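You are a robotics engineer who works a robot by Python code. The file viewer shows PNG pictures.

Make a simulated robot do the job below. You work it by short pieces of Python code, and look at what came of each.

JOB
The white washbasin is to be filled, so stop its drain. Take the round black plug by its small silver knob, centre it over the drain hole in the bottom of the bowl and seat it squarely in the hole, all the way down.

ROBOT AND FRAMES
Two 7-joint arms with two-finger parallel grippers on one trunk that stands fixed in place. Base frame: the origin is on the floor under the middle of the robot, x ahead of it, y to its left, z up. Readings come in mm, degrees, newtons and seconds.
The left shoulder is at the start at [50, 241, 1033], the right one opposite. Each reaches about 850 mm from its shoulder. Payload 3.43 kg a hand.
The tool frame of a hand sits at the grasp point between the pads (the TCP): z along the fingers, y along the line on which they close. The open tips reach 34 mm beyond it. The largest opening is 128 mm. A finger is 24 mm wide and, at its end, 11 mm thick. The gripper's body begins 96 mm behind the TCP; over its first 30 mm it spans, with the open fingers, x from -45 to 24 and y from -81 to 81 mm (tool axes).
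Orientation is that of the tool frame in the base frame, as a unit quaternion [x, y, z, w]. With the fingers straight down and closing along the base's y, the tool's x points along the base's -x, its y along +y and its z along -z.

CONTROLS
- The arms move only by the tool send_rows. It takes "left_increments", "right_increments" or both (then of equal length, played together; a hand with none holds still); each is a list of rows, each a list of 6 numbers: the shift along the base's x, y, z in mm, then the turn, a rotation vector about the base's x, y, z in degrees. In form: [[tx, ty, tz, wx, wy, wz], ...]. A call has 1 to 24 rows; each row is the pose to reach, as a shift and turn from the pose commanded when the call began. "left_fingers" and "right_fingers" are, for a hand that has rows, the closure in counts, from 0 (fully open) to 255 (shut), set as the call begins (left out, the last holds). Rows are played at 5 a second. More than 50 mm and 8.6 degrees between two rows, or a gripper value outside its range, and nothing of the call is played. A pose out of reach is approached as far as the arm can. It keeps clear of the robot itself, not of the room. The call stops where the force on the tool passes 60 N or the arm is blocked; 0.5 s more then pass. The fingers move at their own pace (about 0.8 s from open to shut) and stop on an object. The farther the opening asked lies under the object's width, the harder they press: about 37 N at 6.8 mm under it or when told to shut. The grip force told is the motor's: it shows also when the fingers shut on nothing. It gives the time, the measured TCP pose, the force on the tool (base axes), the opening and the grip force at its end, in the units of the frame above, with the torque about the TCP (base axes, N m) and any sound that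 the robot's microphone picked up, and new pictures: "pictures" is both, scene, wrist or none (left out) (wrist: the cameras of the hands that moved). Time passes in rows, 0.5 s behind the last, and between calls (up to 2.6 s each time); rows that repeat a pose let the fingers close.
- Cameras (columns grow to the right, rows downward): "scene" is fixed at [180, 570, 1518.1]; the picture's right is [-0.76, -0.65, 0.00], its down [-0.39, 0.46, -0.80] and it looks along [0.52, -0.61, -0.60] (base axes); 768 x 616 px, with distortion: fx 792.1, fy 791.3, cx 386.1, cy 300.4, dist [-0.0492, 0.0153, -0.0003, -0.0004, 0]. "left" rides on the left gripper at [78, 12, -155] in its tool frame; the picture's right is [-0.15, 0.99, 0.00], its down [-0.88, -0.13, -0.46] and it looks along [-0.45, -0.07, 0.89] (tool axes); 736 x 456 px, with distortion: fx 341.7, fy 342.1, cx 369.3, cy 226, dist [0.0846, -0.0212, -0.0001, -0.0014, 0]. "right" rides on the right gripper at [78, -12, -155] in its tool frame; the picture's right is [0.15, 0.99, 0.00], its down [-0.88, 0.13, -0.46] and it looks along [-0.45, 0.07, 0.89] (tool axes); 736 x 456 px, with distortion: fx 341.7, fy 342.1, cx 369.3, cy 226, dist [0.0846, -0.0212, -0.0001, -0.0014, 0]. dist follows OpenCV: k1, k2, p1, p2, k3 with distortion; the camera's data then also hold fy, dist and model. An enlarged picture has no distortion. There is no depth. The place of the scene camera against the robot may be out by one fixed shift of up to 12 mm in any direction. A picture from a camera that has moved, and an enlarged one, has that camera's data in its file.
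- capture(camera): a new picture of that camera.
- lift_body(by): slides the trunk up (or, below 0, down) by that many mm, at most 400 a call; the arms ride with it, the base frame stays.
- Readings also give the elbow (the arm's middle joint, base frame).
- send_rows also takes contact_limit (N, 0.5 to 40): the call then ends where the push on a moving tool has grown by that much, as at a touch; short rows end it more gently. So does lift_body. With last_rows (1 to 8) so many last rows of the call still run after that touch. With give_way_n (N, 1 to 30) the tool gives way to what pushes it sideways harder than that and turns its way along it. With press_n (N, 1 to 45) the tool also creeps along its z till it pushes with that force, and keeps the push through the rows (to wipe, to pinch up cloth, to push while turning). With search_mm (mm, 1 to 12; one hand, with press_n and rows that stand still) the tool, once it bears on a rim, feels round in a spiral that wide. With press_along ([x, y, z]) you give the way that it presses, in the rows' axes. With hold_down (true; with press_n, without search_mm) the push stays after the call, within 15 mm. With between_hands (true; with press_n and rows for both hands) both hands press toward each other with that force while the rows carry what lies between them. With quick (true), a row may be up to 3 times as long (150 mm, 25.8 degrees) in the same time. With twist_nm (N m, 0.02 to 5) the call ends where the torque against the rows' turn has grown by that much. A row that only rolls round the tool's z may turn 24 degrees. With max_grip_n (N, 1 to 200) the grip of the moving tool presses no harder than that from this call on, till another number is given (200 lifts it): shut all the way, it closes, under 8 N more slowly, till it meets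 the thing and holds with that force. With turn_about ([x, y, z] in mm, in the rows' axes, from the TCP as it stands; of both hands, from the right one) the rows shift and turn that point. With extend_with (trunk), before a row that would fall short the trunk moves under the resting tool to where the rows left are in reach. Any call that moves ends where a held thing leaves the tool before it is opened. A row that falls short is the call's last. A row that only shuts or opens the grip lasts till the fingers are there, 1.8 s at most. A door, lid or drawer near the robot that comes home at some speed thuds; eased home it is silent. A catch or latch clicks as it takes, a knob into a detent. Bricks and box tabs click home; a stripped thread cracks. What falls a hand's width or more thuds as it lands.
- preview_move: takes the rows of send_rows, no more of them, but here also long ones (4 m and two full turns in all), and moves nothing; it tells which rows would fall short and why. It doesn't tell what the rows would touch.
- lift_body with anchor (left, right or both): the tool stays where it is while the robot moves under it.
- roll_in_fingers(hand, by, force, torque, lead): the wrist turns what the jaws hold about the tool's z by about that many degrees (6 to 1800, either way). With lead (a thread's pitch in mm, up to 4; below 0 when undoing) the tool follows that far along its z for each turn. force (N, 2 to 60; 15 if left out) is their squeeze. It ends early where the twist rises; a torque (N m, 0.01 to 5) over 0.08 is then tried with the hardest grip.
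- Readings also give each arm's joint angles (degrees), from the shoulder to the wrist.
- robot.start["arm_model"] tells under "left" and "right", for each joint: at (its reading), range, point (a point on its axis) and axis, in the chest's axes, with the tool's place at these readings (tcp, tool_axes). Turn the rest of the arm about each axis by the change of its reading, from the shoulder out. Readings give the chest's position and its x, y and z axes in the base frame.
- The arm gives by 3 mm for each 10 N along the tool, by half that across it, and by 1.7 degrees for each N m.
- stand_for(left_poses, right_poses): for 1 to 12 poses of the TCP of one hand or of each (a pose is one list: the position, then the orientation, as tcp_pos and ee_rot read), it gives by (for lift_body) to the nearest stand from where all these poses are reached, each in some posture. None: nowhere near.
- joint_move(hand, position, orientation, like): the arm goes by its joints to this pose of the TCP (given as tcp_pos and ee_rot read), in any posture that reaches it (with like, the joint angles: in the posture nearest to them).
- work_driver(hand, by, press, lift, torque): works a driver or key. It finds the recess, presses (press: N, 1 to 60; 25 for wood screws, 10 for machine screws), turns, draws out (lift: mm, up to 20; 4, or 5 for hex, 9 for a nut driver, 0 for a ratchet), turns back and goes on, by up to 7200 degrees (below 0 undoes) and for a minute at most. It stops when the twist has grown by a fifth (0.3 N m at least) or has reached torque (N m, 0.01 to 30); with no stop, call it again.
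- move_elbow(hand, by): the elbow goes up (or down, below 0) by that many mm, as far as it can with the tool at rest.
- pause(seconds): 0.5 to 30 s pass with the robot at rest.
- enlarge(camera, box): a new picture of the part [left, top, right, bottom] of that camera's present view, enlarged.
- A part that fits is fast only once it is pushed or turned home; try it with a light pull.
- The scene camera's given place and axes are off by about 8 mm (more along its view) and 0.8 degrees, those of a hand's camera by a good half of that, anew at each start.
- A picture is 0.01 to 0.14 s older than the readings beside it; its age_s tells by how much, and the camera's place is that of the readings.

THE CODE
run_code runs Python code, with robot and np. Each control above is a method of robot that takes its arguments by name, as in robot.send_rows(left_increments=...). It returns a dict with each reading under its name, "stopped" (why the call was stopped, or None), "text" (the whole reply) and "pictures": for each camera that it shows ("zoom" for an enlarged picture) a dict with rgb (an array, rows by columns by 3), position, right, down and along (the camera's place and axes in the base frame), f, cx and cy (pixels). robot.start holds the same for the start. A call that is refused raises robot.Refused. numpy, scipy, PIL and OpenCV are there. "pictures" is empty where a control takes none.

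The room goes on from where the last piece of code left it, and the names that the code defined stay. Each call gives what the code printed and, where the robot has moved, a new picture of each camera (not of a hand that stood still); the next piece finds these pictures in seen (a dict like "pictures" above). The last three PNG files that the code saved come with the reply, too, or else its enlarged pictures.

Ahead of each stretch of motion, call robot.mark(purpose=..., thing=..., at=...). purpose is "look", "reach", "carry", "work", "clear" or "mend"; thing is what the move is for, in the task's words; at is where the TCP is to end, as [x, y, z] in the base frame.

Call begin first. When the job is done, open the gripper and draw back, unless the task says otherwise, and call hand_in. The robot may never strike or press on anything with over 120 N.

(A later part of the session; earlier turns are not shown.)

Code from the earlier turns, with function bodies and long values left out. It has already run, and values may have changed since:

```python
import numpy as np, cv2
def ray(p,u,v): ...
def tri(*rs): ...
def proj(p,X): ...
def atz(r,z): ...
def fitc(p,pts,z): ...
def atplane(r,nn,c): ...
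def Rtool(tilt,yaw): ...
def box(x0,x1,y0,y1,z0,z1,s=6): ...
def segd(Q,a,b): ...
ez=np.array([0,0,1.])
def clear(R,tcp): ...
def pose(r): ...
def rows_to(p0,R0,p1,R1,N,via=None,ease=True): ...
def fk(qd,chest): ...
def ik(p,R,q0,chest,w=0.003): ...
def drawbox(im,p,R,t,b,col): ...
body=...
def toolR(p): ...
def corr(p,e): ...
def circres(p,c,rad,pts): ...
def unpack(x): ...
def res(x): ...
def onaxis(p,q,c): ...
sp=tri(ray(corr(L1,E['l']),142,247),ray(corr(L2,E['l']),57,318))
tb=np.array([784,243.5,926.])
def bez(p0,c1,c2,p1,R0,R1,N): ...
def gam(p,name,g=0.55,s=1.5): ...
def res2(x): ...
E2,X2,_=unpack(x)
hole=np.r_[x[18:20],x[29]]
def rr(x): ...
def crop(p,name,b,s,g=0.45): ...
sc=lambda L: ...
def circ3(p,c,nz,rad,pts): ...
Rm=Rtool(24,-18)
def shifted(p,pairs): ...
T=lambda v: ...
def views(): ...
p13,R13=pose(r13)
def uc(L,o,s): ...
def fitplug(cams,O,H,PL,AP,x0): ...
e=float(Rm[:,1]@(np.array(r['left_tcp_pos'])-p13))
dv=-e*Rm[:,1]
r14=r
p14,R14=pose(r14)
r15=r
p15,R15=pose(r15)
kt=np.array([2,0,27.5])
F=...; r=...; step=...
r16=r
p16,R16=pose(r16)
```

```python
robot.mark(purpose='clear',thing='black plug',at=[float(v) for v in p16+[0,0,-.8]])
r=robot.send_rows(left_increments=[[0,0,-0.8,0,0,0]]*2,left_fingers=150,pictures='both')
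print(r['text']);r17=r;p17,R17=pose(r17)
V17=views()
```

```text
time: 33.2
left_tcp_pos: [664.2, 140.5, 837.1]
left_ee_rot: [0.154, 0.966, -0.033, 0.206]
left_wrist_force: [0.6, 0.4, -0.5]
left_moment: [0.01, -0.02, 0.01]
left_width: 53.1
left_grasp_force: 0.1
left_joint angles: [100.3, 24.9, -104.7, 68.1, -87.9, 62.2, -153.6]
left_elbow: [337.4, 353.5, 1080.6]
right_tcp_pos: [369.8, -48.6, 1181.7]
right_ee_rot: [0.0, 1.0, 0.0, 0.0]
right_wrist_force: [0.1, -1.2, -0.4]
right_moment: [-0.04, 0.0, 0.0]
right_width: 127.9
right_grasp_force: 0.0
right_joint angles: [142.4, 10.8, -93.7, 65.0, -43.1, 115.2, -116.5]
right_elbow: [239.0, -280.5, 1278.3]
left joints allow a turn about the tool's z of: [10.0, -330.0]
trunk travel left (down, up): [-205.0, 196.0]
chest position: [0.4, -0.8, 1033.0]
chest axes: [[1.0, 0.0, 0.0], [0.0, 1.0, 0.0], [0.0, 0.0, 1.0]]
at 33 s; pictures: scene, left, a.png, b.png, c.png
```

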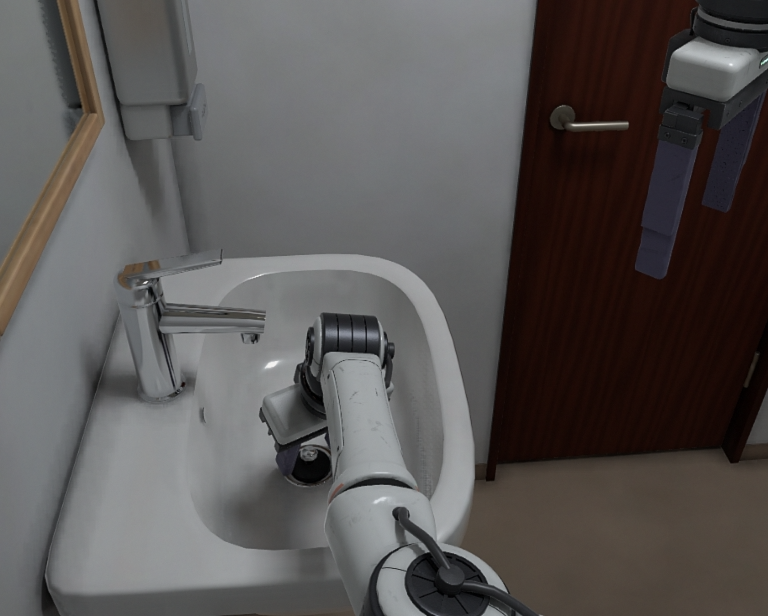

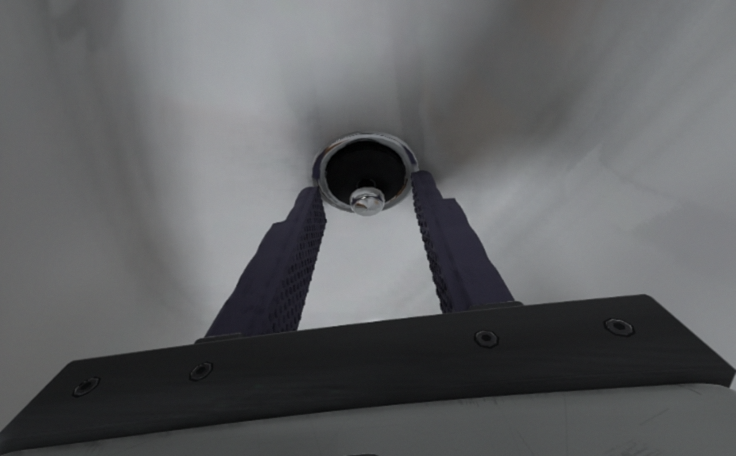

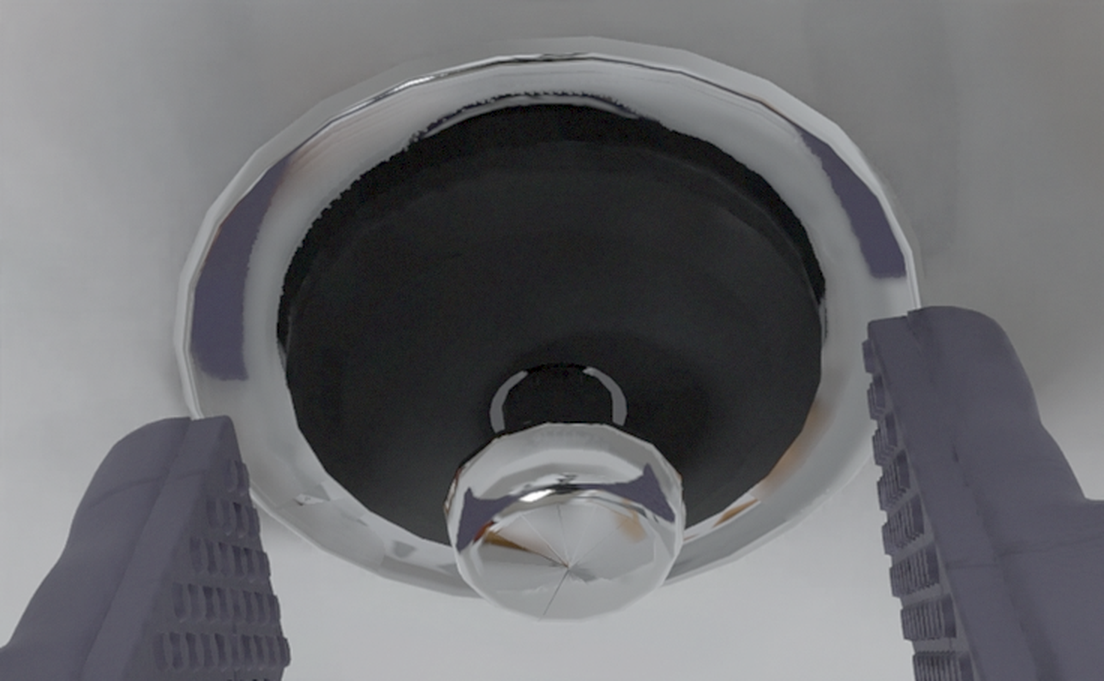

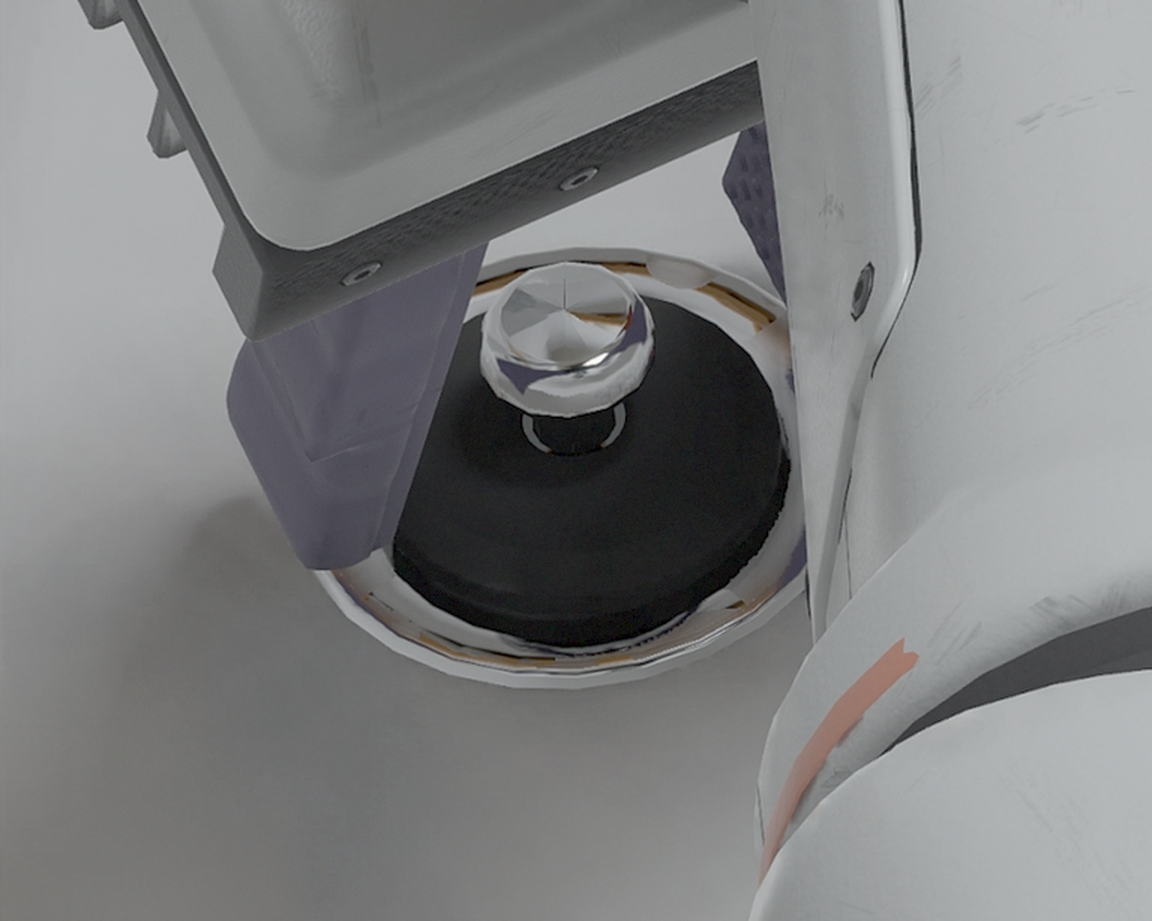

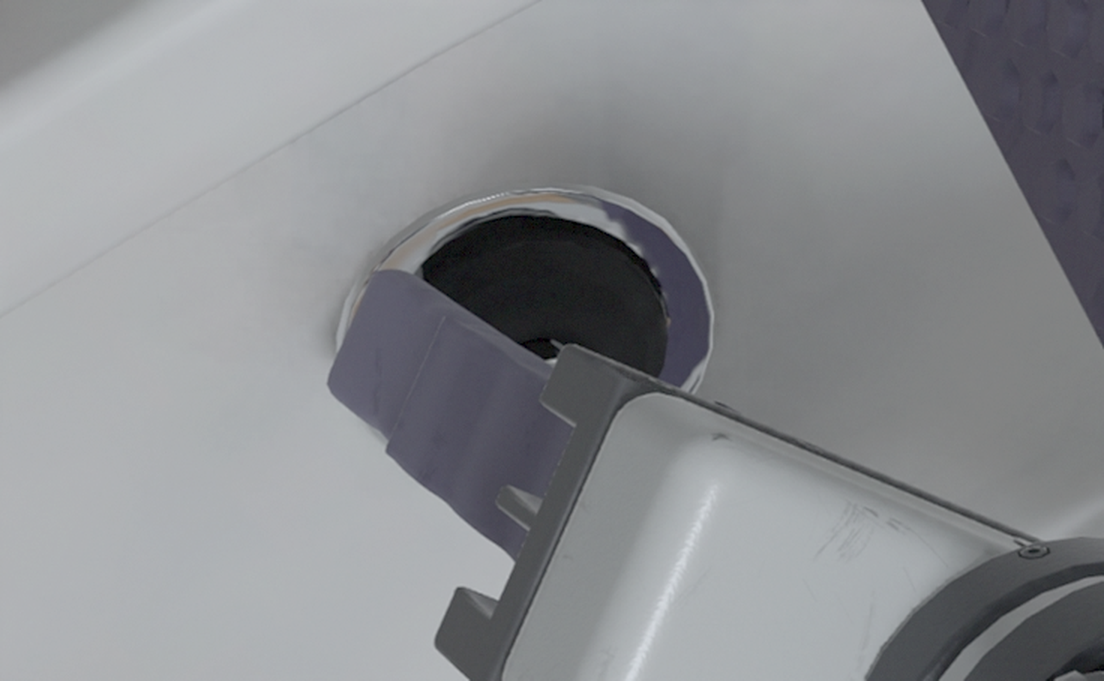

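```python
end=p17+np.array([-108,25,185])
rows=rows_to(p17,Rm,end,Rm,11,via=p17-Rm[:,2]*70)
print([(clear(Rm,p17+w[:3])['rim'],round(segd(body@Rm.T+p17+w[:3],tb+ez*95,sp[0])-17)) for w in rows])
robot.mark(purpose='clear',thing='black plug',at=[float(v) for v in end])
r=robot.send_rows(left_increments=rows,pictures='both')
print(r['text']);r18=r
L=r['pictures']['left'];uv=proj(corr(L,E2['l']),hole+[0,0,6])
N1=robot.enlarge(camera='left',box=[int(uv[0]-58),int(uv[1]-36),int(uv[0]+58),int(uv[1]+36)])['pictures']['zoom']
N2=robot.enlarge(camera='scene',box=[255,420,365,510])['pictures']['zoom']
N3=robot.enlarge(camera='right',box=[390,253,490,315])['pictures']['zoom']
gam(N1,'a.png',s=1.5);gam(N2,'b.png',s=1.5);gam(N3,'c.png',s=1.5)
```

```text
[(44, 29), (44, 30), (47, 30), (54, 32), (69, 40), (69, 60), (68, 74), (69, 79), (74, 85), (80, 90), (83, 92)]
time: 35.8
left_tcp_pos: [555.6, 165.9, 1022.9]
left_ee_rot: [0.154, 0.966, -0.034, 0.206]
left_wrist_force: [0.8, -0.2, 1.4]
left_moment: [-0.01, 0.0, 0.02]
left_width: 53.1
left_grasp_force: 0.0
left_joint angles: [121.5, 37.6, -97.5, 88.6, -78.4, 82.3, -146.6]
left_elbow: [271.1, 414.0, 1163.4]
right_tcp_pos: [369.8, -48.7, 1181.5]
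right_ee_rot: [0.0, 1.0, 0.0, 0.0]
right_wrist_force: [0.5, 0.3, 0.3]
right_moment: [-0.03, -0.02, 0.03]
right_width: 127.9
right_grasp_force: 0.1
right_joint angles: [142.4, 10.8, -93.7, 65.0, -43.1, 115.2, -116.5]
right_elbow: [239.0, -280.5, 1278.3]
left joints allow a turn about the tool's z of: [20.0, -330.0]
trunk travel left (down, up): [-205.0, 196.0]
chest position: [0.4, -0.9, 1033.0]
chest axes: [[1.0, 0.0, 0.0], [0.0, 1.0, 0.0001], [0.0, -0.0001, 1.0]]
at 36 s; pictures: scene, left, a.png, b.png, c.png
```

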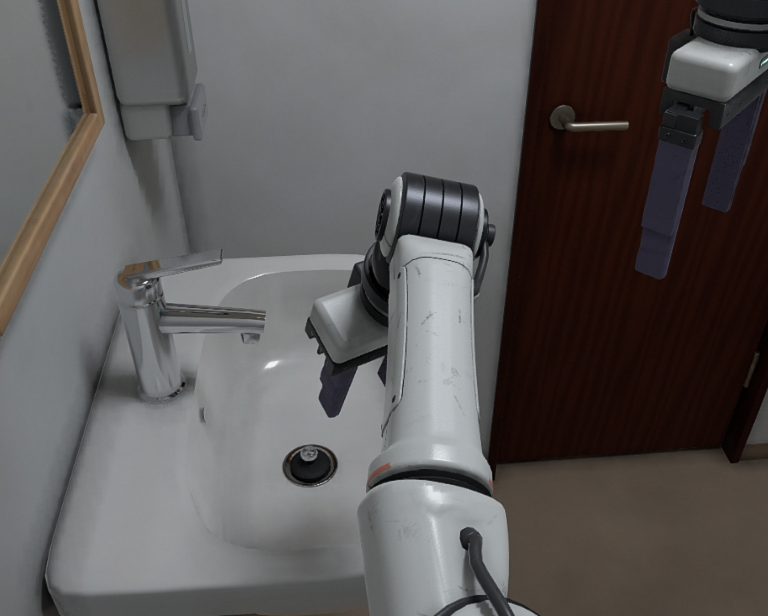

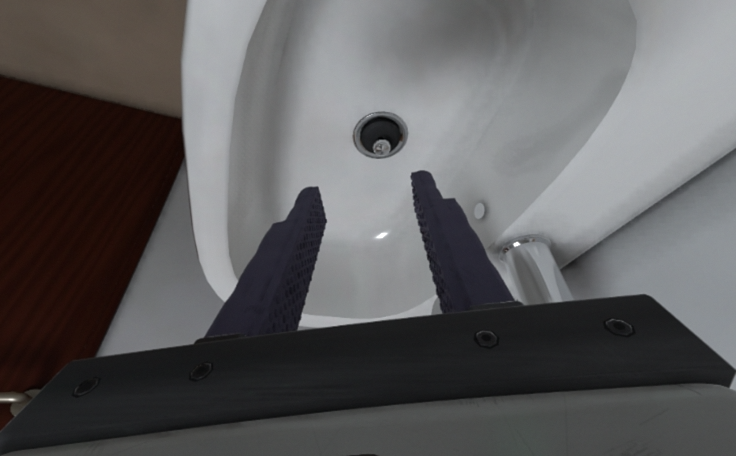

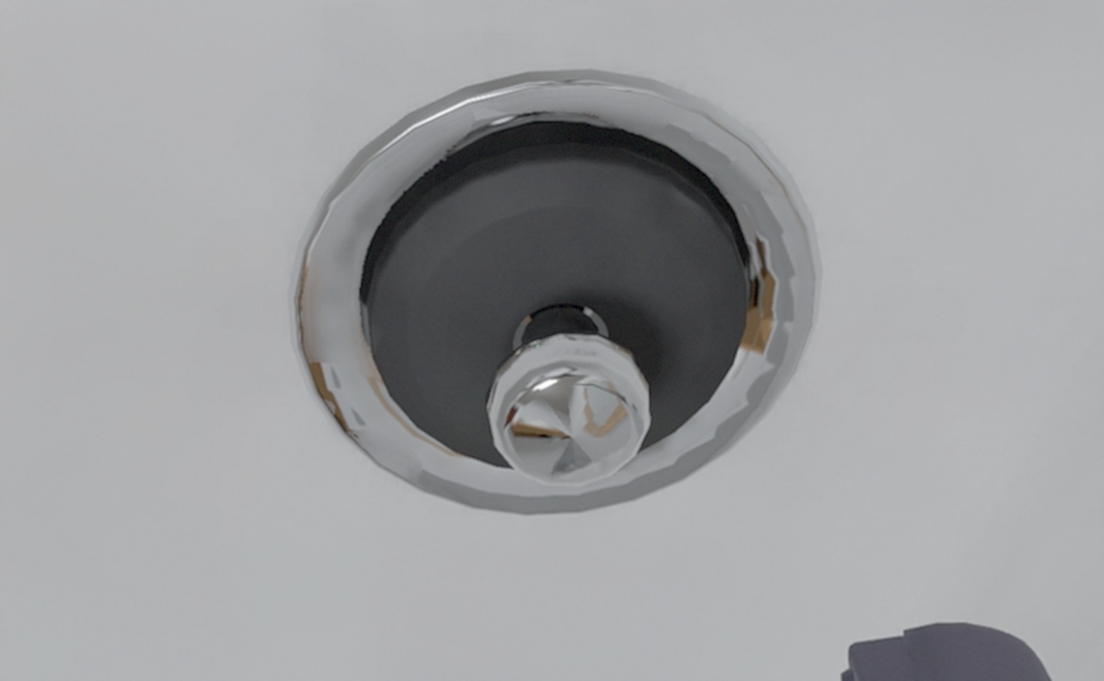

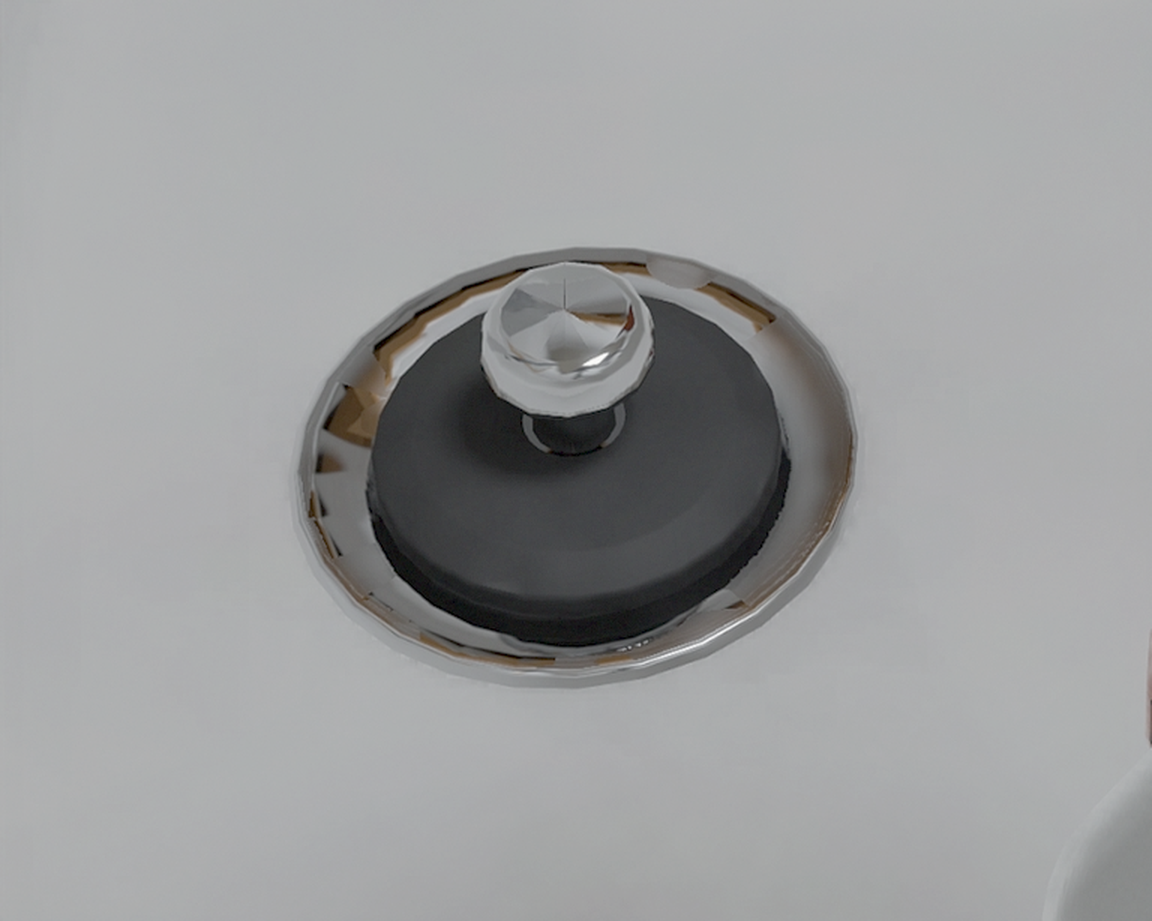

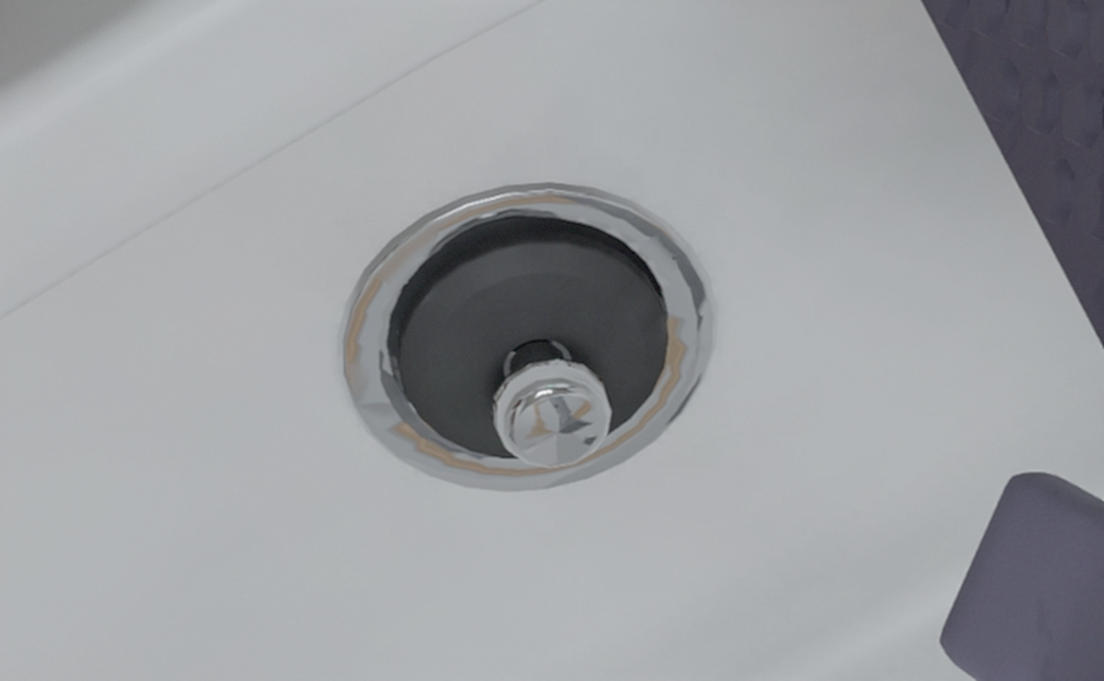

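Request:
hand_in()

```text
Handed in.
```

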